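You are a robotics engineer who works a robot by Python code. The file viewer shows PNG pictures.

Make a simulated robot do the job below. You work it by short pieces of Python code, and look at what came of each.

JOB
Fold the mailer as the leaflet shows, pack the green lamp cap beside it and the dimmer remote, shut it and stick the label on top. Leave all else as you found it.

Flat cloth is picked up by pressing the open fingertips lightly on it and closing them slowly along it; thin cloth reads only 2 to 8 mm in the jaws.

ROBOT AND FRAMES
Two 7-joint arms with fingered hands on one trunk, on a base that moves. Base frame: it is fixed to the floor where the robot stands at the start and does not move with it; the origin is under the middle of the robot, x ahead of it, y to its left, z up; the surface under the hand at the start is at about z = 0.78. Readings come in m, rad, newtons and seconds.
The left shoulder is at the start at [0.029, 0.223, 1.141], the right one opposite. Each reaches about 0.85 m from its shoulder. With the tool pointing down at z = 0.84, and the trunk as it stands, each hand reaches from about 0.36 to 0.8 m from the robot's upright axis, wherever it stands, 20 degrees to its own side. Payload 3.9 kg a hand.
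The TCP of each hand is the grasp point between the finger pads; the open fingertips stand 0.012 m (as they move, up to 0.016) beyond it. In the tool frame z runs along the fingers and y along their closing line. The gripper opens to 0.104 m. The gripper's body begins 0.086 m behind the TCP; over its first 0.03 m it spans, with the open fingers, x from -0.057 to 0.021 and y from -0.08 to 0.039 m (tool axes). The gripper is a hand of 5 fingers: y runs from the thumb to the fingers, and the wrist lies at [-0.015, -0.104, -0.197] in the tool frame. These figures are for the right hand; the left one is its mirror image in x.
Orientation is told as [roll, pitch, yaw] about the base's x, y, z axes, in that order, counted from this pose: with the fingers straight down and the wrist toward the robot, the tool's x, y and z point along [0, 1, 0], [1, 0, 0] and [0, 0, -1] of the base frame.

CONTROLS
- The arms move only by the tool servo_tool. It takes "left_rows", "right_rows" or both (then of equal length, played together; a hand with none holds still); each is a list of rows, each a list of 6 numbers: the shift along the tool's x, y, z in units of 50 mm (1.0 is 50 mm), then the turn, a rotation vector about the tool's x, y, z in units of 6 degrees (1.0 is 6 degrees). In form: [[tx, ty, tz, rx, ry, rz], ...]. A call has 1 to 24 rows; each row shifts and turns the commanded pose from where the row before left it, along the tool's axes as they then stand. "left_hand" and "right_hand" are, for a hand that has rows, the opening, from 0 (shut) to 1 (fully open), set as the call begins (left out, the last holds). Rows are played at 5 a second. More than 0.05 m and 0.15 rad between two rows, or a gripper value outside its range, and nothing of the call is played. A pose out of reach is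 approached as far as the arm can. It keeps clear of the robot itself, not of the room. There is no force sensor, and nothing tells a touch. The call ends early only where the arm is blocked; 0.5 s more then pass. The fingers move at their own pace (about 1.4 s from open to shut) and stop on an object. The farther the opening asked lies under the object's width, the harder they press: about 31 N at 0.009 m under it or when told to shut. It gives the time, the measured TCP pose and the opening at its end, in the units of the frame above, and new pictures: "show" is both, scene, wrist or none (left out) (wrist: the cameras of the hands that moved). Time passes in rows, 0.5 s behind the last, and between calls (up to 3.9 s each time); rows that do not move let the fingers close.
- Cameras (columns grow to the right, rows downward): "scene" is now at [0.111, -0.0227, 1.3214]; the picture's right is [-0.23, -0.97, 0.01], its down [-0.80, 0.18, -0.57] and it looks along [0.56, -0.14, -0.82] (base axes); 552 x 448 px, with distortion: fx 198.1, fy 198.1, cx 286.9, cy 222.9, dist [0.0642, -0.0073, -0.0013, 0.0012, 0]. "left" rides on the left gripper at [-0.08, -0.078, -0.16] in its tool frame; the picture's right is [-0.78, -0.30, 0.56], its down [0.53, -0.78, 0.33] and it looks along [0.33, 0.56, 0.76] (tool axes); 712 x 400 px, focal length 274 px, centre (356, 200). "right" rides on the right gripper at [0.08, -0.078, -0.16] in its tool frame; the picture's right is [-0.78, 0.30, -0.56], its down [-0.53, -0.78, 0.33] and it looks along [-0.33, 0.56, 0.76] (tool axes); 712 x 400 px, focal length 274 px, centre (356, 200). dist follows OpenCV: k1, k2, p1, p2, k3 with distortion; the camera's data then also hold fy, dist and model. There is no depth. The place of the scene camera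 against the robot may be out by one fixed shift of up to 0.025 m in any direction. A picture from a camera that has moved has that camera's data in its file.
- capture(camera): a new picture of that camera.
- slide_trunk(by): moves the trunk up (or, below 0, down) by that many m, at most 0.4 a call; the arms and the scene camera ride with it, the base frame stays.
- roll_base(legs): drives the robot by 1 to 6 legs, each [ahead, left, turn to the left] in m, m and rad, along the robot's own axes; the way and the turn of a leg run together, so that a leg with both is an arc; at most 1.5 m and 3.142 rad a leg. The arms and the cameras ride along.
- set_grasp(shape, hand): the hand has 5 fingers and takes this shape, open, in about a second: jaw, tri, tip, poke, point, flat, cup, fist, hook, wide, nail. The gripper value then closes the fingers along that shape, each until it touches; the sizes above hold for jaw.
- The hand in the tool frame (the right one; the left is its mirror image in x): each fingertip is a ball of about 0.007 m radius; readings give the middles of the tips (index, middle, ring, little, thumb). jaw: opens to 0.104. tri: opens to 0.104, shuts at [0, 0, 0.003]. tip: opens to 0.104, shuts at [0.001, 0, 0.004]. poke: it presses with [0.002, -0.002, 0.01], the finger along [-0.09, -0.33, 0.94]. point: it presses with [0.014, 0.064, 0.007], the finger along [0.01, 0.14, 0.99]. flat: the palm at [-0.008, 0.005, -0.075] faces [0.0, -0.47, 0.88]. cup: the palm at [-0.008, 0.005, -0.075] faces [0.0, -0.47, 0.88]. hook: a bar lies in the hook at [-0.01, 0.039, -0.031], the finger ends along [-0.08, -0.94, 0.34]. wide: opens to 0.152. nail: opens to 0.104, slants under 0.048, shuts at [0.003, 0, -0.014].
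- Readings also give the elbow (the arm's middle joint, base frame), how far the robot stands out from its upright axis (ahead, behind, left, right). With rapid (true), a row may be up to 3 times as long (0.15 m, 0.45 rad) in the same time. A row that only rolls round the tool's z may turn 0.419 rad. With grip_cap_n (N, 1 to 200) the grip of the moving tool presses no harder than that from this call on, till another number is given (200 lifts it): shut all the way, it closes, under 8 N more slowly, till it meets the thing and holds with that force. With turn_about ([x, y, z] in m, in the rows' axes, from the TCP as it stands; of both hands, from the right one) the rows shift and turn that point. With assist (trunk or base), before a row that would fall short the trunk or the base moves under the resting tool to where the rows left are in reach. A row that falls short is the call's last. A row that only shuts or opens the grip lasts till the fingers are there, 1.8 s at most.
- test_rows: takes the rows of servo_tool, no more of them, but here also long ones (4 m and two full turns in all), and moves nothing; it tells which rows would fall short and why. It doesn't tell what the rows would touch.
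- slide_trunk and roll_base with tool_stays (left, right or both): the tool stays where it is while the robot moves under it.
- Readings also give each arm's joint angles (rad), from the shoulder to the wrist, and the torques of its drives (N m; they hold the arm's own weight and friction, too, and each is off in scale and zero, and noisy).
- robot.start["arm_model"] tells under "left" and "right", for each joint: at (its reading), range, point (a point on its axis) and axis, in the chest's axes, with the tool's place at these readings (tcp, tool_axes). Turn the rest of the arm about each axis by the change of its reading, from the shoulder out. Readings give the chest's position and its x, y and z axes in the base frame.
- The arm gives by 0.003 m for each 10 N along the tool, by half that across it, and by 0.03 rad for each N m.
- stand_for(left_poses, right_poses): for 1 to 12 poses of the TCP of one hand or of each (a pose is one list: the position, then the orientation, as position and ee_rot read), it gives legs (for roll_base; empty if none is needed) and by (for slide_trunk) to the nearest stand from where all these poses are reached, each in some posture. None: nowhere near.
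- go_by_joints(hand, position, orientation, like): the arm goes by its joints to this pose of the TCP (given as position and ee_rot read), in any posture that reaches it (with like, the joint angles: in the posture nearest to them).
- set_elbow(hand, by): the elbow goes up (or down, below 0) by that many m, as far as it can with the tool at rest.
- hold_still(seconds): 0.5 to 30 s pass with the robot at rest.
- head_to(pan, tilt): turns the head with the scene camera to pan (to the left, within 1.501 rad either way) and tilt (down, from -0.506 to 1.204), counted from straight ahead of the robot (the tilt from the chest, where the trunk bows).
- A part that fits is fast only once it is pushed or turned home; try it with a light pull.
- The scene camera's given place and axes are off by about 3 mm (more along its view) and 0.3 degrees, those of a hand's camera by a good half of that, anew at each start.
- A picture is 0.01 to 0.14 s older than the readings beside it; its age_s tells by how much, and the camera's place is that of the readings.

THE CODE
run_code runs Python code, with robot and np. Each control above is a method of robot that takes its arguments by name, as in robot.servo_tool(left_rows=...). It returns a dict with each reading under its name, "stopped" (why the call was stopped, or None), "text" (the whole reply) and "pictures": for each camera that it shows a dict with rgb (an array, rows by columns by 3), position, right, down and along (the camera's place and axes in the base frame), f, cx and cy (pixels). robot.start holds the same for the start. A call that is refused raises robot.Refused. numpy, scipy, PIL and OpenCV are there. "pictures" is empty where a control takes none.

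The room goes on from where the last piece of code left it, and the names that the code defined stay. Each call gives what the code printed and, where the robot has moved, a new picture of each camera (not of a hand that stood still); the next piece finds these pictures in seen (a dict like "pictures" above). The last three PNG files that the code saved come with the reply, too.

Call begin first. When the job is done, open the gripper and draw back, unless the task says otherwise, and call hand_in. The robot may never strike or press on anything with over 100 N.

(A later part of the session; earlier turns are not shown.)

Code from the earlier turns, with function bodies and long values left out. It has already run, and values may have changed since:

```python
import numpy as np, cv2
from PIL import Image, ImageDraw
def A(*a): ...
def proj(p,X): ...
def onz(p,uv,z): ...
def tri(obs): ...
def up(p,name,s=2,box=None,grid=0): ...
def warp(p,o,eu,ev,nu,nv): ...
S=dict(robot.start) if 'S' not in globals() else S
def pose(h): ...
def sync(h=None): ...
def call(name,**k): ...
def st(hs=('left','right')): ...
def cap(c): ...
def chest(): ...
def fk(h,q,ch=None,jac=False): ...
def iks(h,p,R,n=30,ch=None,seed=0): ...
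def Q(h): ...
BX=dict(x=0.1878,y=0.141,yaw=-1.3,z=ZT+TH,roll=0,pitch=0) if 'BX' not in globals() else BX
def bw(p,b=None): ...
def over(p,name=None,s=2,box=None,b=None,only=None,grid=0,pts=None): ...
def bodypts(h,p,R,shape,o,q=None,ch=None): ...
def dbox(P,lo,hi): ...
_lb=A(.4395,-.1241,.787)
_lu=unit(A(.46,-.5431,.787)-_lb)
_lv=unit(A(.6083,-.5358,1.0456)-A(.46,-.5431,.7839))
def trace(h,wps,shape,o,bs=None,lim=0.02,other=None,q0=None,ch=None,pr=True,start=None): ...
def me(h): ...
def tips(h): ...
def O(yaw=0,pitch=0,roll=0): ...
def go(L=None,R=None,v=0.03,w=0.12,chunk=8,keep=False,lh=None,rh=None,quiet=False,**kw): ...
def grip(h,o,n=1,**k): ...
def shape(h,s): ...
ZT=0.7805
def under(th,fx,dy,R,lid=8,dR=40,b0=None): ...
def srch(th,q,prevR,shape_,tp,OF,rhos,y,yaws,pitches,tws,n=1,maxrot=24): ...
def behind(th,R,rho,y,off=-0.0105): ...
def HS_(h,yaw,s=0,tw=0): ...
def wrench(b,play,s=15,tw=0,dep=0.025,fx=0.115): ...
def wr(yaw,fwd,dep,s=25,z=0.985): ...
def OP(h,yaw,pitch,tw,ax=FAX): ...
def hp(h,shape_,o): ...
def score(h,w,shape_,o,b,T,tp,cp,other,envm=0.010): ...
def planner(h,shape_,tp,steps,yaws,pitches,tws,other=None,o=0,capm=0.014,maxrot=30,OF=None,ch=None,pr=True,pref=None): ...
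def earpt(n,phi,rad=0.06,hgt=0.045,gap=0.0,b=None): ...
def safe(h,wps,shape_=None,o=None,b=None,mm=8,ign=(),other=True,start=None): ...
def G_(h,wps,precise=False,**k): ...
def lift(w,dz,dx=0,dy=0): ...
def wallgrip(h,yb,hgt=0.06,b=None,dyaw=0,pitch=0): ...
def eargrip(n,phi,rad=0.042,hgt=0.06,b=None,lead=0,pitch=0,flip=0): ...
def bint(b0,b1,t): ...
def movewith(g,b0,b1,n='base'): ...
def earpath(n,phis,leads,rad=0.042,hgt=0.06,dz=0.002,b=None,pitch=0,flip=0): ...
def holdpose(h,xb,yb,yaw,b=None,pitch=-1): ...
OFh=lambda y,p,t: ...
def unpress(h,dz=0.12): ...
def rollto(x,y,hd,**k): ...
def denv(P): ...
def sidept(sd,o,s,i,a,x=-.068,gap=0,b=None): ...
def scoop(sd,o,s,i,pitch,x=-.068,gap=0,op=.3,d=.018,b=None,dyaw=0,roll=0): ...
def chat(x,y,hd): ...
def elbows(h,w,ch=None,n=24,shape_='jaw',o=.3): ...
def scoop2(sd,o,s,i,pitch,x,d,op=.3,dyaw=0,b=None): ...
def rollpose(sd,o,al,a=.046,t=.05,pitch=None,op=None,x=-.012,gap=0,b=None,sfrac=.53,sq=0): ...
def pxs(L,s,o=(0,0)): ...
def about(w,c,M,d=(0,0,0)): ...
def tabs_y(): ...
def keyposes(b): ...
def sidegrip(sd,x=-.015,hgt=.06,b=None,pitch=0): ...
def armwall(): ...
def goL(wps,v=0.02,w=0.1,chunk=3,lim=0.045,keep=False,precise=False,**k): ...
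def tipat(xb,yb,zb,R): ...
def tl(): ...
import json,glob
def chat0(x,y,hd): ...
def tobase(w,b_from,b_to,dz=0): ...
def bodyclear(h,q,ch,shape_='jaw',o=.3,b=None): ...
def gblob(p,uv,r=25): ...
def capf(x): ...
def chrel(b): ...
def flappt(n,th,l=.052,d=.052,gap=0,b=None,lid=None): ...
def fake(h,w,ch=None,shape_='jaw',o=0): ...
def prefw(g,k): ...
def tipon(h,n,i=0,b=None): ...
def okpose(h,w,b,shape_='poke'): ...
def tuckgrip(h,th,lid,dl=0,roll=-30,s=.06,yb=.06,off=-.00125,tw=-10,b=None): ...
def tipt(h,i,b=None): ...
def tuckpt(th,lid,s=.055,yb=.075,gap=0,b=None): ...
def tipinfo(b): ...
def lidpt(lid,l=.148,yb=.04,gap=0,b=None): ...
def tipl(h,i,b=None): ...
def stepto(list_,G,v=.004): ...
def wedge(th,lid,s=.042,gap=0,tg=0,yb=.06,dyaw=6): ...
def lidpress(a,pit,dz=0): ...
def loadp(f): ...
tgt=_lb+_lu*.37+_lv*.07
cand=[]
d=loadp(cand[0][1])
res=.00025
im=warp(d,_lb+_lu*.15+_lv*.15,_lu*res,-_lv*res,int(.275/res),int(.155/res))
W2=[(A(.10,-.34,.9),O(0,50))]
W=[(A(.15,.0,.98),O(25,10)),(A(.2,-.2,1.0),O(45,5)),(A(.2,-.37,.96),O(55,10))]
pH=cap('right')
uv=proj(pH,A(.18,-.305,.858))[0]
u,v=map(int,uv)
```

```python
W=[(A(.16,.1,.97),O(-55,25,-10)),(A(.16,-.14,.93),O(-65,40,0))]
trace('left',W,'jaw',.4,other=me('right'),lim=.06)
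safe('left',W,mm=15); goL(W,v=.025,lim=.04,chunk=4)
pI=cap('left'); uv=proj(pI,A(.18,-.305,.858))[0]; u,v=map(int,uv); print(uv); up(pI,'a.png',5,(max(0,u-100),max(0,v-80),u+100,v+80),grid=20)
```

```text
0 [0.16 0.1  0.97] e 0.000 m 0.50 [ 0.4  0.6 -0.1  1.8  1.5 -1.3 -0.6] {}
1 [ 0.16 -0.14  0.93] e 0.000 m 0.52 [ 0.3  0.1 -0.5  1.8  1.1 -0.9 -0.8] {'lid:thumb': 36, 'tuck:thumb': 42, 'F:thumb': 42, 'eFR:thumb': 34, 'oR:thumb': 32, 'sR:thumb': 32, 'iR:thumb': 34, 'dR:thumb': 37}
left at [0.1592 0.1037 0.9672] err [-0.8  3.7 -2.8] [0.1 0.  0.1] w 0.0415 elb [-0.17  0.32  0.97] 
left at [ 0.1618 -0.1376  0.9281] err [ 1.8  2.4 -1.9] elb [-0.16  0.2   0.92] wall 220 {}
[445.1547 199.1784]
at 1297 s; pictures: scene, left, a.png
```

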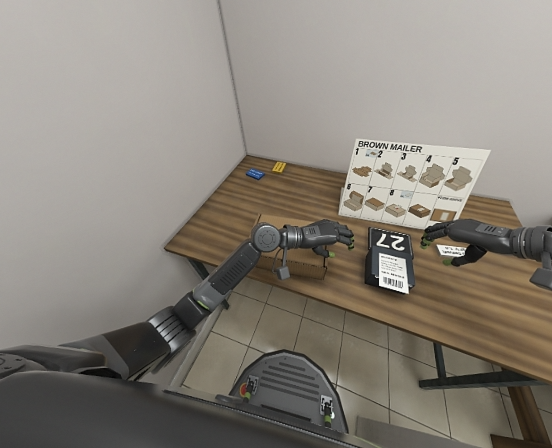

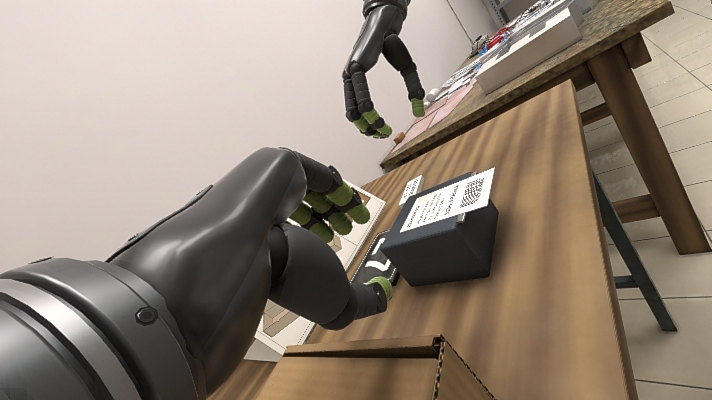

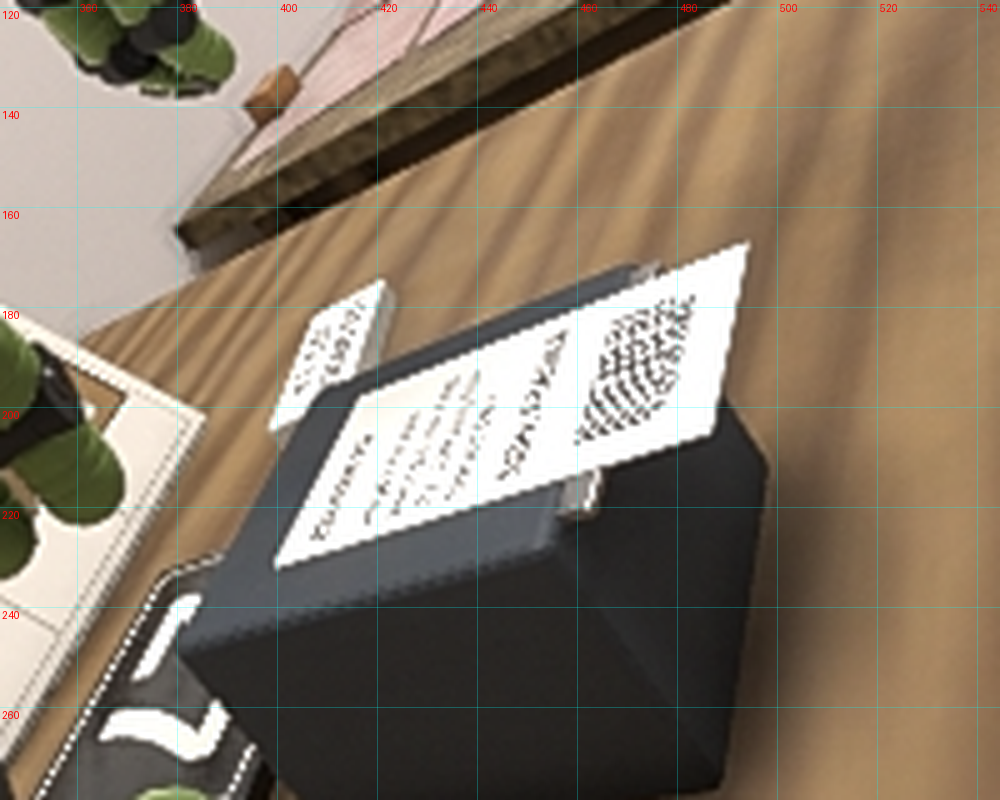

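```python
cor={'NL':((185.5,192.7),(487.5,205.5)),'NR':((190.8,276.8),(494.3,166.8)),'FL':((298.3,197.7),(399.5,232.5)),'FR':((313,260),(416.5,198)),
 'mL':((213.5,184),(464,222)),'mR':((224.5,286.3),(476.5,171.5)),'bL':((219.5,179),(455,229)),'bFL':((312,185),(380,249))}
LC={}
for k,(a,b) in cor.items():
    X,e=tri([(pH,a),(pI,b)]); LC[k]=X; print(k,X.round(4),e)
print(np.linalg.norm(LC['NL']-LC['FL']),np.linalg.norm(LC['NR']-LC['FR']),np.linalg.norm(LC['NL']-LC['NR']),np.linalg.norm(LC['FL']-LC['FR']))
print(onz(pH,[(214,310)],ZT),onz(pI,[(489,276),(498,212)],ZT))
```

```text
NL [ 0.1247 -0.2668  0.8546] [0.0008, 0.0008]
NR [ 0.1245 -0.3438  0.8561] [0.0005, 0.0005]
FL [ 0.24   -0.2672  0.855 ] [0.0001, 0.0001]
FR [ 0.2393 -0.3435  0.8566] [0.0, 0.0]
mL [ 0.1496 -0.2542  0.8518] [0.0009, 0.0009]
mR [ 0.1493 -0.3552  0.8542] [0.0003, 0.0003]
bL [ 0.1572 -0.2468  0.8511] [0.0004, 0.0004]
bFL [ 0.2661 -0.2464  0.8525] [0.0001, 0.0001]
0.1152864887552795 0.11480258326268324 0.07706040492136694 0.07631577715798712
[[ 0.1583 -0.3627  0.7805]] [[ 0.1579 -0.2469  0.7805]
 [ 0.1585 -0.3642  0.7805]]
at 1297 s; pictures: none, as the robot has not moved
```

```python
LP=A(.1355,-.3053,.8555)
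def labgrip(pit,yaw=0,h='right'):
    R=O(yaw,pit); return (LP-R@A(0,0,.003),R)
def sols(h,w,ch,n=10,shape_='tri',o=.25):
    out=[]
    for m,q,pts in iks(h,*w,n=n,ch=ch):
        if m<.15: continue
        P,r,t=bodypts(h,*w,shape_,o,q,ch); d=denv(P); a=(t=='fore')|(t=='upper')|(t=='wrist')|(t=='cam')
        l=(P-ch[0])@ch[1]; mm=t!='upper'
        cs={n_:(d[n_]-r)[a].min() for n_ in('cab','table','wallL')}; cs['self']=(dbox(l[mm],(-.15,-.17,-.5),(.13,.17,.1))-r[mm]).min()
        k=min(cs,key=cs.get); out.append((round(cs[k],3),k,round(m,2),q.round(1),pts[3].round(2)))
    out.sort(key=lambda x:-x[0]); return out
for base in [(-.45,-.02,0),(-.42,0.0,-.15),(-.5,-.03,0.0),(-.4,.03,0),(-.4,-.04,.1)]:
    ch=chrel(base)
    for pit,yaw in ((72,0),(80,0)):
        s=sols('right',labgrip(pit,yaw),ch); print(base,pit,s[:1])
ch=chest()
for pit,yaw in ((72,0),(72,-20),(80,-20)):
    s=sols('left',labgrip(pit,yaw),ch); print('left',pit,yaw,s[:1])
```

```text
(-0.45, -0.02, 0) 72 [(np.float64(0.044), 'self', 0.58, array([ 0.1,  0.2, -0. ,  1.2,  0.1,  0.6,  0.1]), array([-0.38, -0.3 ,  0.9 ]))]
(-0.45, -0.02, 0) 80 [(np.float64(0.029), 'self', 0.52, array([ 0.2,  0.1,  0.1,  1. , -0. ,  0.8,  0.2]), array([-0.36, -0.28,  0.9 ]))]
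(-0.42, 0.0, -0.15) 72 [(np.float64(0.046), 'cab', 0.61, array([ 0.2,  0.2, -0.2,  1.2,  0.1,  0.6,  0.1]), array([-0.38, -0.3 ,  0.91]))]
(-0.42, 0.0, -0.15) 80 [(np.float64(0.029), 'self', 0.54, array([ 0.2,  0.1, -0.1,  1. , -0. ,  0.8,  0.2]), array([-0.35, -0.28,  0.91]))]
(-0.5, -0.03, 0.0) 72 [(np.float64(0.034), 'self', 0.53, array([ 0.3,  0.1, -0. ,  1. ,  0. ,  0.6,  0.1]), array([-0.37, -0.3 ,  0.92]))]
(-0.5, -0.03, 0.0) 80 [(np.float64(0.035), 'self', 0.17, array([ 0.6, -0.2,  1.1,  0.8,  1.8, -1.2, -2.6]), array([-0.3 , -0.2 ,  0.96]))]
(-0.4, 0.03, 0) 72 [(np.float64(0.046), 'cab', 0.7, array([-0. ,  0.3,  0. ,  1.4,  0.2,  0.6,  0.1]), array([-0.38, -0.29,  0.91]))]
(-0.4, 0.03, 0) 80 [(np.float64(0.041), 'table', 0.63, array([0. , 0.2, 0.1, 1.2, 0. , 0.8, 0.2]), array([-0.36, -0.27,  0.9 ]))]
(-0.4, -0.04, 0.1) 72 [(np.float64(0.03), 'self', 0.53, array([-0.1,  0.1,  0.1,  1.5,  0.1,  0.5,  0.1]), array([-0.38, -0.31,  0.9 ]))]
(-0.4, -0.04, 0.1) 80 [(np.float64(0.016), 'self', 0.48, array([-0.1,  0.1,  0.2,  1.3, -0. ,  0.8,  0.1]), array([-0.36, -0.29,  0.89]))]
left 72 0 []
left 72 -20 []
left 80 -20 []
at 1297 s; pictures: none, as the robot has not moved
```

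```python
def labgrip(pit,roll=0,yaw=0):
    R=O(yaw,pit,roll); return (LP-R@A(0,0,.003),R)
def labplace(pit,roll,hz=.02):
    R=O(BX['yaw'],pit,roll); return (bw((-.0575+.011,-.0196,.088+hz))-R@A(0,0,.003),R)
for base in [tuple(S['robot x, y, heading']),(-.3,-.1,-.15),(-.33,-.1,-.3),(-.36,-.1,0)]:
    ch=chrel(base); print(base)
    for pit,roll in ((70,-30),(70,-42),(78,-40)):
        s=sols('left',labgrip(pit,roll),ch,n=14); s=[x for x in s if x[3][5]<0][:1]
        s2=sols('left',labplace(58,roll),ch,n=10); s2=[x for x in s2 if x[3][5]<0][:1]
        print('  ',pit,roll,s,s2)
```

```text
(-0.2679, -0.092, 0.1)
   70 -30 [(np.float64(-0.025), 'self', 0.25, array([ 0.4, -0.1, -1.5,  1.1, -1.8, -1.1,  2.4]), array([-0.14,  0.08,  0.93]))] [(np.float64(-0.058), 'self', 0.26, array([-0.3, -0.1, -0.1,  1.9,  1.7, -0.4, -1.6]), array([-0.35,  0.08,  0.91]))]
   70 -42 [(np.float64(0.018), 'self', 0.31, array([ 0.6, -0.1, -1.7,  1.1, -1.7, -1.1,  2.6]), array([-0.1 ,  0.1 ,  0.94]))] [(np.float64(-0.039), 'self', 0.32, array([-0.2, -0.1,  0. ,  1.8,  1.8, -0.6, -1.5]), array([-0.33,  0.1 ,  0.9 ]))]
   78 -40 [(np.float64(0.014), 'table', 0.21, array([ 0.7, -0.2, -2. ,  0.9, -1.5, -1.3,  2.6]), array([-0.07,  0.07,  0.97]))] [(np.float64(-0.042), 'self', 0.31, array([-0.2, -0.1, -0. ,  1.8,  1.8, -0.6, -1.5]), array([-0.33,  0.1 ,  0.9 ]))]
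(-0.3, -0.1, -0.15)
   70 -30 [(np.float64(0.04), 'table', 0.42, array([ 0.6,  0. , -1.7,  1.2, -1.4, -1.4,  2.3]), array([-0.06,  0.08,  0.95]))] [(np.float64(-0.067), 'self', 0.22, array([-0.3, -0.2,  0.2,  2. ,  1.8, -0.4, -1.6]), array([-0.35,  0.08,  0.91]))]
   70 -42 [(np.float64(0.026), 'table', 0.45, array([ 0.7,  0.1, -1.9,  1.2, -1.4, -1.3,  2.6]), array([-0.04,  0.09,  0.97]))] [(np.float64(-0.037), 'self', 0.31, array([-0.3, -0.1,  0.2,  1.9,  1.9, -0.6, -1.5]), array([-0.33,  0.1 ,  0.9 ]))]
   78 -40 [(np.float64(0.014), 'table', 0.41, array([ 0.8,  0. , -2. ,  1. , -1.4, -1.5,  2.6]), array([-0.04,  0.07,  0.98]))] [(np.float64(-0.042), 'self', 0.29, array([-0.3, -0.1,  0.2,  1.9,  1.9, -0.6, -1.5]), array([-0.33,  0.1 ,  0.9 ]))]
(-0.33, -0.1, -0.3)
   70 -30 [(np.float64(0.04), 'table', 0.52, array([ 0.7,  0.1, -1.8,  1.2, -1.2, -1.5,  2.3]), array([-0.04,  0.06,  0.97]))] [(np.float64(-0.074), 'self', 0.19, array([-0.3, -0.2,  0.3,  2. ,  1.8, -0.4, -1.6]), array([-0.35,  0.07,  0.91]))]
   70 -42 [(np.float64(0.026), 'table', 0.43, array([ 0.8,  0.2, -1.9,  1.2, -1.3, -1.4,  2.6]), array([-0.02,  0.08,  0.99]))] [(np.float64(-0.037), 'self', 0.3, array([-0.3, -0.1,  0.4,  1.9,  2. , -0.6, -1.5]), array([-0.33,  0.11,  0.9 ]))]
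   78 -40 [(np.float64(0.014), 'table', 0.43, array([ 0.8,  0.1, -2. ,  1.1, -1.3, -1.5,  2.6]), array([-0.02,  0.06,  0.99]))] [(np.float64(-0.042), 'self', 0.28, array([-0.3, -0.1,  0.4,  1.9,  1.9, -0.6, -1.5]), array([-0.33,  0.1 ,  0.9 ]))]
(-0.36, -0.1, 0)
   70 -30 [(np.float64(0.035), 'self', 0.25, array([ 0.6, -0.1, -1.6,  0.9, -1.6, -1.1,  2.5]), array([-0.16,  0.05,  0.96]))] [(np.float64(-0.045), 'self', 0.3, array([-0.1, -0.1,  0. ,  1.7,  1.7, -0.4, -1.5]), array([-0.35,  0.09,  0.89]))]
   70 -42 [(np.float64(0.026), 'table', 0.18, array([ 0.7, -0.1, -1.7,  0.8, -1.7, -1.1,  2.8]), array([-0.14,  0.07,  0.97]))] [(np.float64(-0.028), 'self', 0.34, array([-0. , -0.1,  0.1,  1.6,  1.9, -0.6, -1.5]), array([-0.33,  0.11,  0.89]))]
   78 -40 [] [(np.float64(-0.03), 'self', 0.34, array([-0. , -0.1,  0.1,  1.6,  1.8, -0.6, -1.5]), array([-0.33,  0.1 ,  0.89]))]
at 1297 s; pictures: none, as the robot has not moved
```

```python
def selfc(h,q,ch,shape_='tri'):
    p,R,pts=fk(h,q,ch); P,r,t=bodypts(h,p,R,shape_,.2,q,ch); l=(P-ch[0])@ch[1]; mm=t!='upper'
    return round(float((dbox(l[mm],(-.15,-.17,-.5),(.13,.17,.1))-r[mm]).min()),3),pts[3].round(2)
def tr2(h,W,ch,q,start,shape_='tri',o=.25,lim=.03,b=None):
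    for w in W:
        q=trace(h,[w],shape_,o,bs=b,ch=ch,q0=q,start=start,lim=lim); start=w; print('     ',selfc(h,q,ch))
    return q
for base in [(-.3,-.1,-.12)]:
  for roll in (-35,):
    ch=chrel(base); s0=tobase(pose('left'),tuple(S['robot x, y, heading']),base); print(s0[0])
    g=labgrip(70,roll); pl_=labplace(58,roll,.06)
    W=[(A(.1,-.2,.95),O(-20,55,-30)),lift(g,.03,-.05),lift(g,0,-.035),g,lift(g,.08,-.0),(A(.14,-.15,.96),pl_[1]),pl_,labplace(58,roll,.02)]
    tr2('left',W,ch,Q('left'),s0)
```

```text
[ 0.1094 -0.2383  0.9281]
0 [ 0.1  -0.2   0.95] e 0.000 m 0.39 [-0.2 -0.  -0.4  2.   0.9 -0.3 -0.7] {}
      (-0.048, array([-0.3 ,  0.11,  0.9 ]))
0 [ 0.083 -0.304  0.886] e 0.000 m 0.33 [ 0.  -0.1 -0.9  1.4  0.8  0.7 -0.7] {'block:thumb': 28, 'block:fing': 27}
      (-0.083, array([-0.25,  0.08,  0.9 ]))
0 [ 0.098 -0.304  0.856] e 0.000 m 0.32 [ 0.1 -0.1 -0.9  1.2  0.8  0.8 -0.6] {'block:fing': -6, 'block:curl': 10, 'block:thumb': 17}
      (-0.08, array([-0.23,  0.07,  0.9 ]))
0 [ 0.133 -0.304  0.856] e 0.000 m 0.31 [ 0.2 -0.1 -0.9  1.2  0.8  0.8 -0.5] {'block:fing': -7, 'block:curl': -10, 'block:thumb': -1, 'block:palm': 20}
      (-0.07, array([-0.2 ,  0.07,  0.9 ]))
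0 [ 0.133 -0.304  0.936] e 0.000 m 0.29 [ 0.1 -0.1 -0.8  1.5  0.9  0.5 -0.8] {'block:fing': 13, 'block:curl': 0, 'block:thumb': -18}
      (-0.077, array([-0.23,  0.06,  0.9 ]))
0 [ 0.14 -0.15  0.96] e 0.000 m 0.17 [-0.3 -0.2 -0.3  2.   1.  -0.1 -1. ] {}
      (-0.099, array([-0.34,  0.05,  0.91]))
0 [0.153 0.005 0.932] e 0.000 m 0.22 [-0.3  0.5 -0.3  2.   1.3  0.2 -0.6] {}
      (0.083, array([-0.3 ,  0.28,  0.94]))
0 [0.153 0.005 0.892] e 0.000 m 0.54 [-0.2  0.6 -0.5  1.9  1.2  0.4 -0.4] {'F:thumb': 2, 'lid:thumb': -4, 'tuck:thumb': 3, 'F:palm': 28, 'lid:fing': 27, 'lid:curl': 15, 'tuck:curl': 28}
      (0.091, array([-0.28,  0.3 ,  0.95]))
at 1297 s; pictures: none, as the robot has not moved
```

```python
go(R=[(A(.24,-.38,1.05),O(55,5))],v=.02)
goL([(A(.15,-.1,.97),O(-60,35,0))],v=.02)
B4=(-.3,-.08,-.15); ch=chrel(B4); print(bodyclear('left',Q('left'),ch),bodyclear('right',Q('right'),ch))
rollto(*B4); sync(); shape('left','tri'); grip('left',.25,1); st(); print(S['left_fingertips'])
ch=chest()
for w in (lift(labgrip(70,-32),.07,-.05),labgrip(70,-32),labplace(58,-32,.06)):
    print(w[0]); 
    for s_ in sols('left',w,ch,n=24)[:5]: print('   ',s_)
```

```text
right at [ 0.2381 -0.3809  1.0488] err [-1.9 -0.9 -1.2] [-0.1  0.3  0.3] w 0.0417 elb [-0.09 -0.6   1.16] 
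left at [ 0.1491 -0.1024  0.9704] err [-0.9 -2.4  0.4] elb [-0.16  0.22  0.92] wall 201 {}
(np.float64(0.06633311348420307), 'self') (np.float64(0.14563963321447176), 'cab')
[] [-0.303, -0.0801, -0.146]
left p [ 0.1017 -0.1916  0.9702] rpy [ -0.1 -35.  -73.9] w 0.0278 tri q [ 0.35  0.26 -0.51  2.02  0.98 -0.99 -0.45] elb [-0.118  0.196  0.921]
right p [ 0.1223 -0.4827  1.0494] rpy [ 0.2 -4.8 41.3] w 0.0417 jaw q [ 1.02  1.21 -0.77  1.68  1.75 -1.2  -0.51] elb [-0.247 -0.619  1.16 ]
t 1304.4 base [-0.303, -0.0801, -0.144] chest [-0.3239, -0.0778, 1.2169]
[[-0.0086, 0.0201, 0.0036], [0.0084, 0.0195, 0.0035], [0.025, -0.007, -0.0553], [0.0373, -0.0086, -0.062], [0.0005, -0.0212, 0.0027]]
[ 0.0831 -0.3037  0.9264]
    (np.float64(0.002), 'self', 0.45, array([ 0.4,  0. , -1.4,  1.5, -1.6, -1.1,  2. ]), array([-0.12,  0.11,  0.92]))
    (np.float64(-0.051), 'self', 0.39, array([ 0.2, -0. , -1.2,  1.5, -1.8, -0.9,  2. ]), array([-0.18,  0.11,  0.9 ]))
    (np.float64(-0.072), 'self', 0.35, array([ 0.1, -0.1, -1.1,  1.5, -2. , -0.8,  2.1]), array([-0.21,  0.1 ,  0.89]))
    (np.float64(-0.101), 'self', 0.27, array([ 0. , -0.1, -0.9,  1.5,  1. ,  0.7, -1. ]), array([-0.25,  0.08,  0.89]))
    (np.float64(-0.105), 'self', 0.26, array([-0. , -0.1, -0.9,  1.5,  0.9,  0.6, -0.9]), array([-0.26,  0.08,  0.89]))
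[ 0.1331 -0.3037  0.8564]
    (np.float64(0.037), 'self', 0.38, array([ 0.6, -0. , -1.7,  1.1, -1.4, -1.3,  2.3]), array([-0.07,  0.08,  0.95]))
    (np.float64(-0.06), 'self', 0.3, array([ 0.3, -0.1, -1. ,  1.1, -2.1, -0.9,  2.4]), array([-0.17,  0.08,  0.9 ]))
    (np.float64(-0.063), 'self', 0.29, array([ 0.2, -0.1, -1. ,  1.1, -2.1, -0.9,  2.4]), array([-0.18,  0.07,  0.9 ]))
    (np.float64(-0.064), 'self', 0.29, array([ 0.2, -0.1, -1. ,  1.1,  1. ,  0.9, -0.7]), array([-0.18,  0.07,  0.9 ]))
    (np.float64(-0.071), 'self', 0.27, array([ 0.2, -0.1, -0.9,  1.1,  0.9,  0.8, -0.7]), array([-0.19,  0.07,  0.9 ]))
[0.1531 0.0049 0.9323]
    (np.float64(0.078), 'self', 0.44, array([-0.1,  0.7, -0.6,  2.1, -1.4, -0.6,  2.2]), array([-0.24,  0.34,  0.96]))
    (np.float64(0.078), 'self', 0.15, array([ 1.3,  0.8, -2.4,  2.1, -1. , -1.6,  2.6]), array([0.01, 0.32, 1.14]))
    (np.float64(0.074), 'self', 0.44, array([-0.2,  0.6, -0.5,  2.1,  1.7,  0.4, -1. ]), array([-0.26,  0.32,  0.94]))
    (np.float64(0.068), 'self', 0.44, array([-0.2,  0.5, -0.4,  2.1, -1.5, -0.4,  2.1]), array([-0.28,  0.3 ,  0.93]))
    (np.float64(0.048), 'self', 0.44, array([-0.3,  0.3, -0.2,  2.1,  1.5,  0.1, -1. ]), array([-0.32,  0.25,  0.91]))
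at 1304 s; pictures: scene, right, left
```

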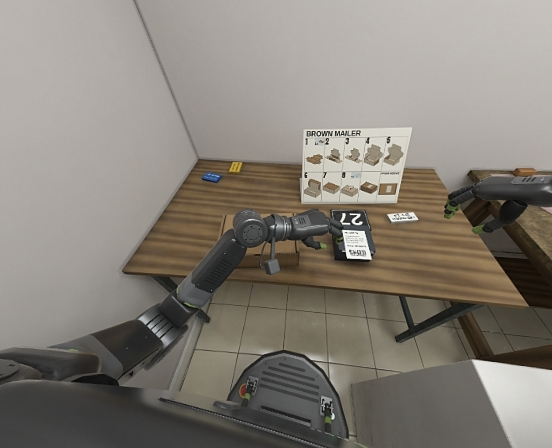

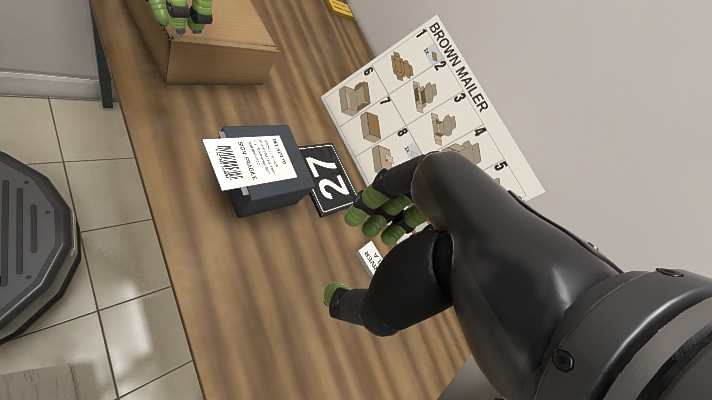

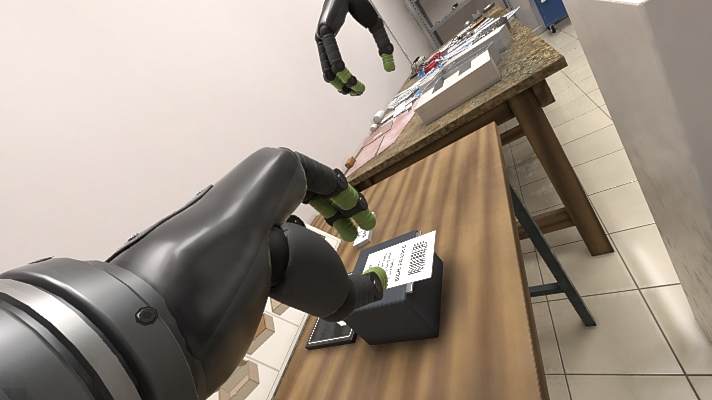

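```python
W=[(A(.11,-.19,.97),O(-35,20,-12))]
tr2('left',W,chest(),Q('left'),pose('left')); goL(W,v=.02,w=.1)
r=call('set_elbow',hand='left',by=.1); sync('left'); st('left')
g=labgrip(70,-32)
W=[(A(.1,-.23,.95),O(-15,45,-25)),lift(g,.05,-.05),lift(g,0,-.04),g]
tr2('left',W,chest(),Q('left'),pose('left'))
```

```text
0 [ 0.11 -0.19  0.97] e 0.000 m 0.37 [ 0.3 -0.  -0.5  2.1  0.2 -1.4  0.2] {}
      (-0.025, array([-0.15,  0.1 ,  0.91]))
left at [ 0.1108 -0.1907  0.9703] err [ 0.8 -0.7  0.3] elb [-0.09  0.17  0.93] wall 249 {}
left p [ 0.1111 -0.1908  0.97  ] rpy [-12.1 -19.8 -35. ] w 0.0278 tri q [ 0.89  0.49 -1.19  2.14  0.33 -1.15  1.07] elb [-0.003  0.242  1.03 ]
t 1308.5 base [-0.303, -0.0801, -0.144] chest [-0.3238, -0.0774, 1.2155]
0 [ 0.1  -0.23  0.95] e 0.000 m 0.36 [ 0.5  0.3 -1.2  2.  -0.7 -0.9  1.5] {}
      (0.051, array([-0.1 ,  0.21,  0.93]))
0 [ 0.083 -0.304  0.906] e 0.000 m 0.42 [ 0.3  0.  -1.3  1.4 -1.7 -1.1  2.1] {}
      (-0.025, array([-0.15,  0.11,  0.91]))
0 [ 0.093 -0.304  0.856] e 0.000 m 0.38 [ 0.4 -0.  -1.4  1.2 -1.8 -1.1  2.3] {'block:fing': -1, 'block:thumb': 21, 'block:curl': 16}
      (-0.025, array([-0.14,  0.1 ,  0.91]))
0 [ 0.133 -0.304  0.856] e 0.000 m 0.37 [ 0.4 -0.  -1.3  1.1 -1.7 -1.1  2.3] {'block:fing': -7, 'block:curl': -10, 'block:thumb': -1, 'block:palm': 21}
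      (-0.01, array([-0.12,  0.09,  0.92]))
at 1308 s; pictures: scene, left
```

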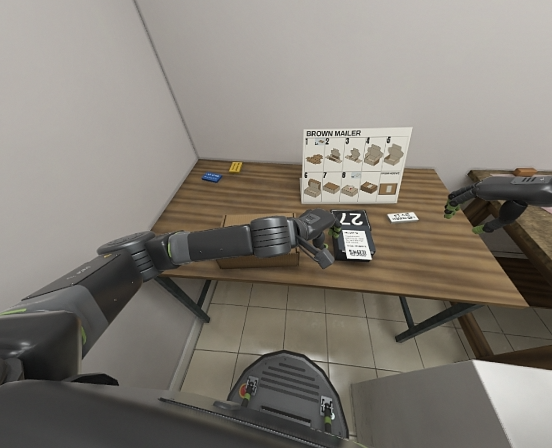

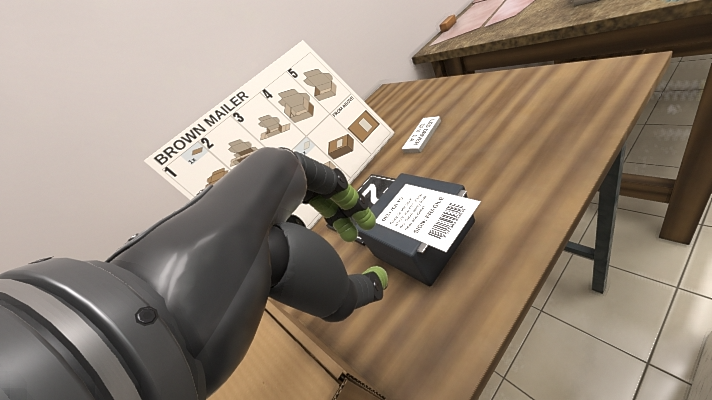

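```python
_denv2=denv if '_denv2' not in globals() else _denv2
def denv(P):
    d=_denv2(P); d['block']=np.minimum(dbox(P,(.157,-.365,.78),(.268,-.246,.8545)),dbox(P,(.149,-.356,.847),(.158,-.253,.8545))); return d
LP=A(.136,-.288,.8553); g=labgrip(71,-30)
W=[(A(.1,-.23,.95),O(-15,45,-25)),lift(g,.05,-.05),lift(g,0,-.04)]
tr2('left',W+[g],chest(),Q('left'),pose('left'))
Wr=[(A(.2,-.47,.93),O(68,30))]
trace('right',Wr,'jaw',.41,lim=.06)
safe('right',Wr,mm=25); go(R=Wr,v=.025,chunk=4)
goL(W[:2],v=.02,w=.08,chunk=3); st('left')
goL(W[2:],v=.012,precise=True); st('left')
p=cap('left'); p2=cap('right'); over(p,'a.png',1.5,only=[],pts=np.array([LC[k] for k in ('NL','NR','FL','FR')]+[LP])); over(p2,'b.png',1.5,only=[],pts=np.array([LC[k] for k in ('NL','NR','FL','FR')]+list(tips('left'))))
```

```text
0 [ 0.1  -0.23  0.95] e 0.000 m 0.36 [ 0.5  0.3 -1.2  2.  -0.7 -0.9  1.5] {}
      (0.051, array([-0.1 ,  0.21,  0.93]))
0 [ 0.084 -0.286  0.906] e 0.000 m 0.45 [ 0.3  0.1 -1.3  1.5 -1.7 -1.1  2. ] {}
      (-0.025, array([-0.15,  0.12,  0.9 ]))
0 [ 0.094 -0.286  0.856] e 0.000 m 0.42 [ 0.3  0.  -1.4  1.2 -1.8 -1.1  2.2] {}
      (-0.026, array([-0.15,  0.11,  0.91]))
0 [ 0.134 -0.286  0.856] e 0.000 m 0.40 [ 0.4  0.  -1.3  1.2 -1.8 -1.1  2.3] {'block:fing': 11, 'block:curl': 24, 'block:thumb': 16}
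      (-0.01, array([-0.13,  0.1 ,  0.91]))
0 [ 0.2  -0.47  0.93] e 0.000 m 0.52 [ 1.   0.7 -0.7  0.7  2.1 -1.5 -1.6] {}
right at [ 0.2022 -0.4713  0.9301] err [ 2.2 -1.3  0.1] [0.3 0.2 0.2] w 0.0417 elb [-0.14 -0.54  1.08] 
left at [ 0.0922 -0.245   0.9408] err [-3.1  1.1  3.3] [-0.4 -0.1 -0.2] w 0.0278 elb [-0.12  0.19  0.92] 
left at [ 0.0828 -0.2862  0.908 ] err [-0.7  0.3  1.9] elb [-0.14  0.12  0.91] wall 286 {}
left p [ 0.0828 -0.2862  0.908 ] rpy [-31.  -71.1   0.9] w 0.0278 tri q [ 0.34  0.06 -1.36  1.47 -1.69 -1.1   2.05] elb [-0.143  0.124  0.907]
t 1316.6 base [-0.303, -0.0801, -0.144] chest [-0.3241, -0.0779, 1.2165]
left at [ 0.0934 -0.2867  0.8569] err [-0.1 -0.2  0.8] elb [-0.14  0.11  0.91] wall 286 {}
left p [ 0.0934 -0.2867  0.8569] rpy [-30.4 -70.9   0.6] w 0.0278 tri q [ 0.36  0.02 -1.39  1.25 -1.75 -1.16  2.23] elb [-0.142  0.109  0.908]
t 1319.1 base [-0.303, -0.0801, -0.144] chest [-0.3241, -0.0779, 1.2165]
at 1319 s; pictures: scene, right, left, a.png, b.png
```

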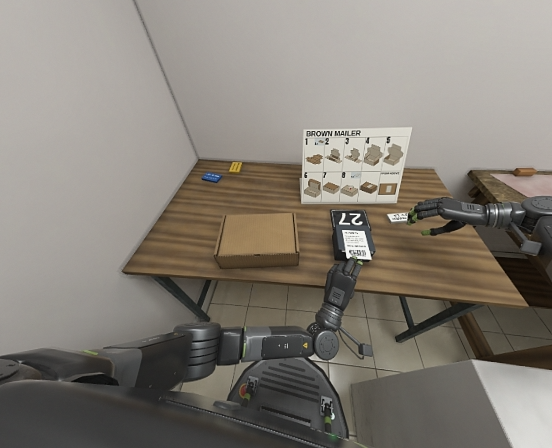

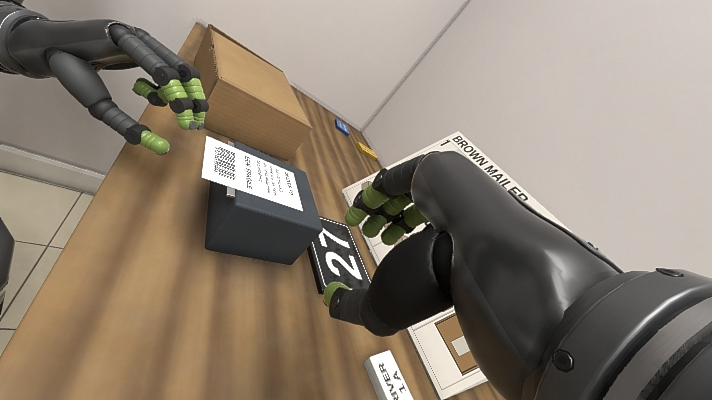

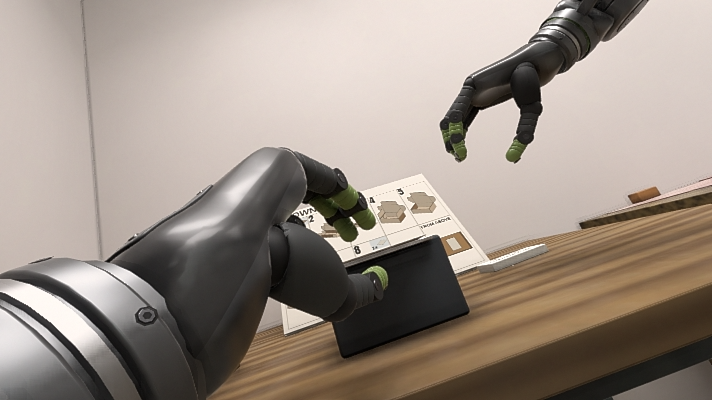

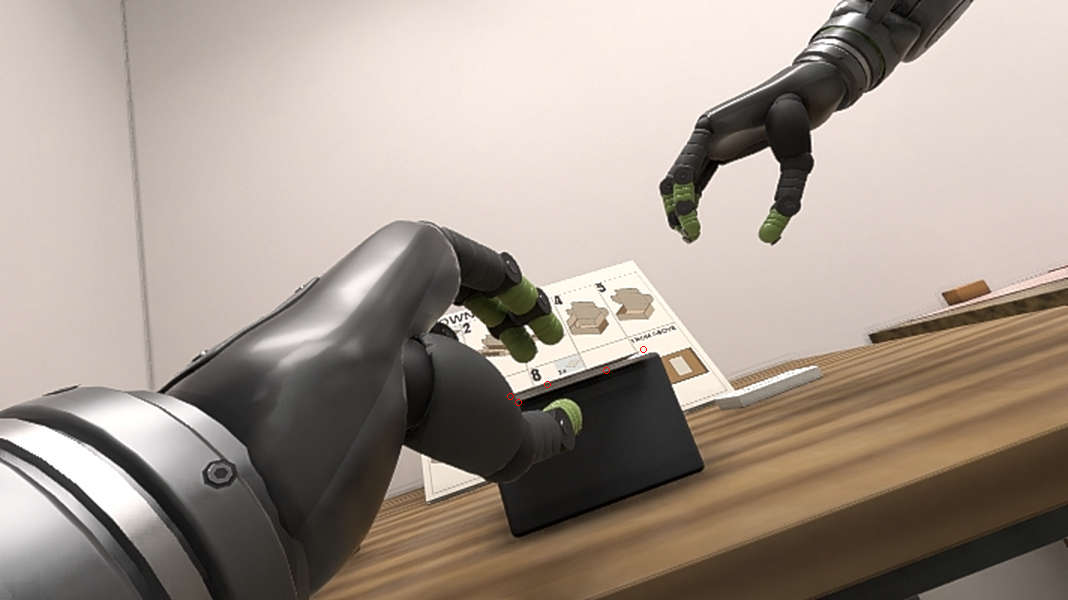

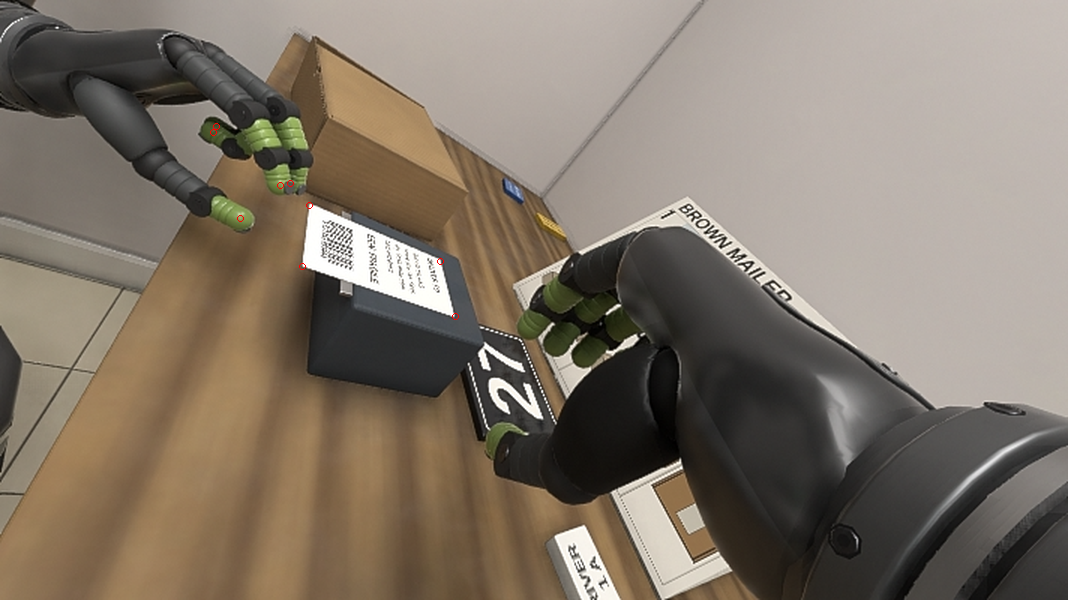

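```python
goL([g],v=.008,precise=True); print(tips('left')[[0,1,4]])
p=cap('left'); p2=cap('right'); up(p,'a.png',5,(300,190,470,320)); up(p2,'b.png',6,(150,80,320,230))
```

```text
left at [ 0.1337 -0.286   0.8568] err [0.2 0.5 0.7] elb [-0.12  0.1   0.92] wall 286 {}
[[ 0.1401 -0.2958  0.8769]
 [ 0.1468 -0.2804  0.8729]
 [ 0.1293 -0.2869  0.8359]]
at 1322 s; pictures: scene, left, a.png, b.png
```

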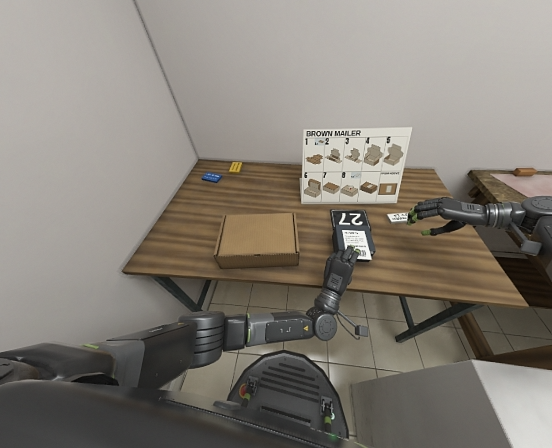

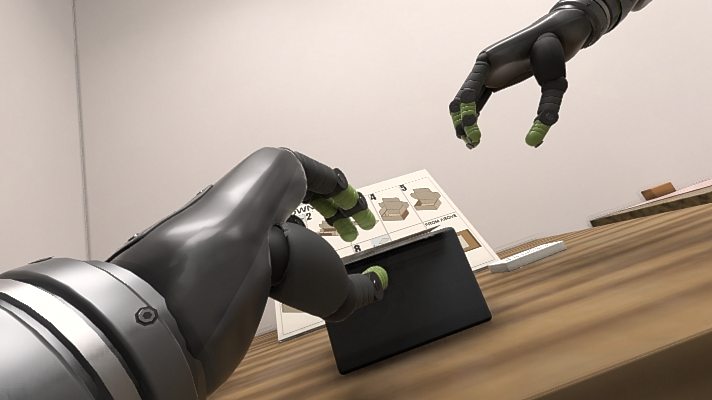

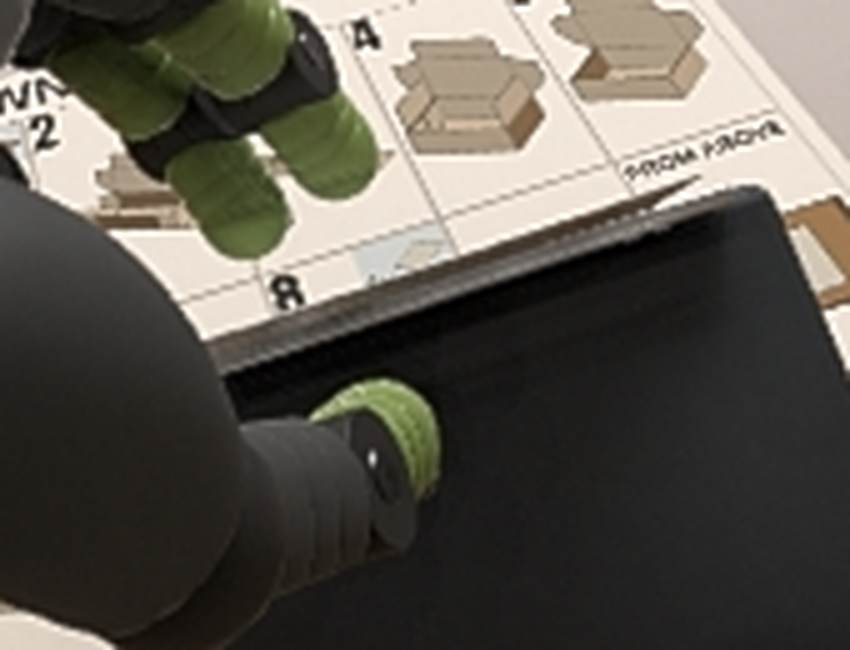

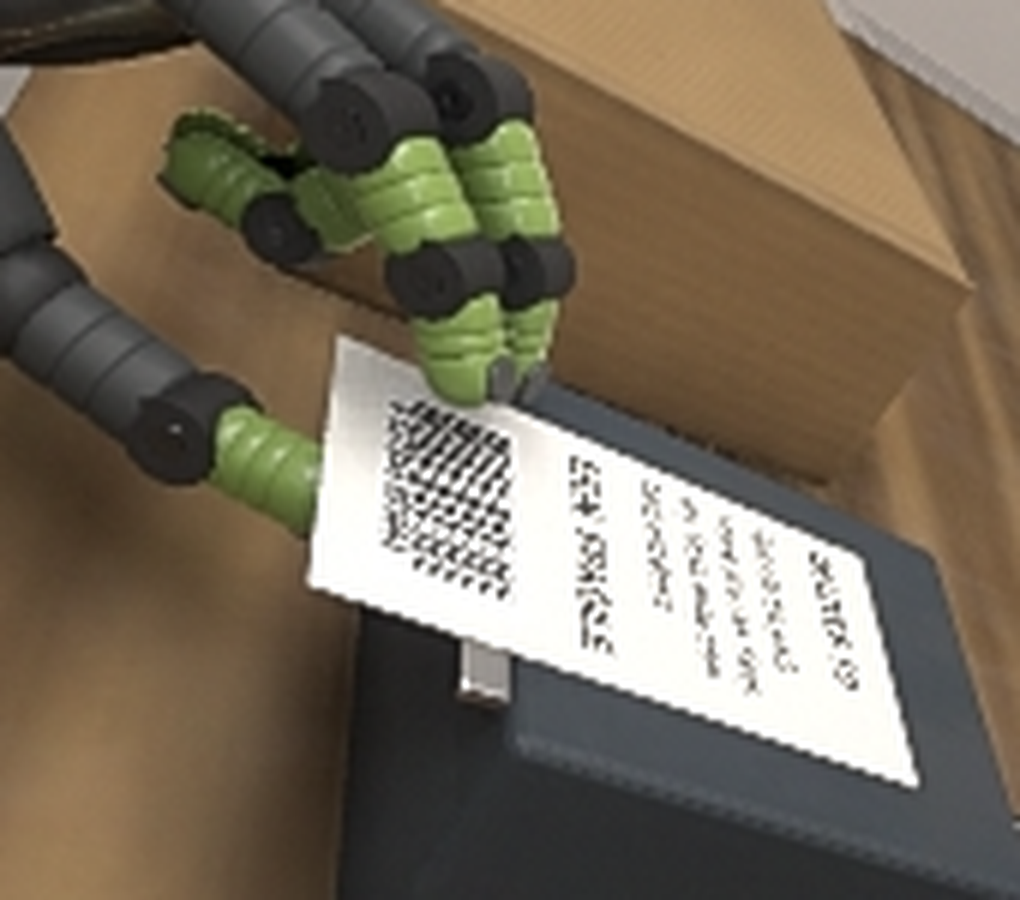

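```python
import inspect
st()
pl=cap('left'); pr_=cap('right'); ps=cap('scene')
print(tips('left').round(4))
up(pl,'a.png',2); up(pr_,'b.png',2); up(ps,'c.png',2)
```

```text
left p [ 0.1337 -0.286   0.8568] rpy [-29.9 -71.2   0.2] w 0.0278 tri q [ 0.42  0.   -1.36  1.16 -1.74 -1.12  2.3 ] elb [-0.121  0.101  0.919]
right p [ 0.202  -0.4716  0.9298] rpy [  0.3 -30.   68. ] w 0.0417 jaw q [ 0.96  0.72 -0.67  0.74  2.11 -1.5  -1.6 ] elb [-0.133 -0.54   1.084]
t 1321.8 base [-0.303, -0.0801, -0.144] chest [-0.3239, -0.0779, 1.2165]
[[ 0.1401 -0.2958  0.8769]
 [ 0.1468 -0.2804  0.8729]
 [ 0.0977 -0.2369  0.8616]
 [ 0.0974 -0.2229  0.86  ]
 [ 0.1293 -0.2869  0.8359]]
at 1322 s; pictures: a.png, b.png, c.png
```

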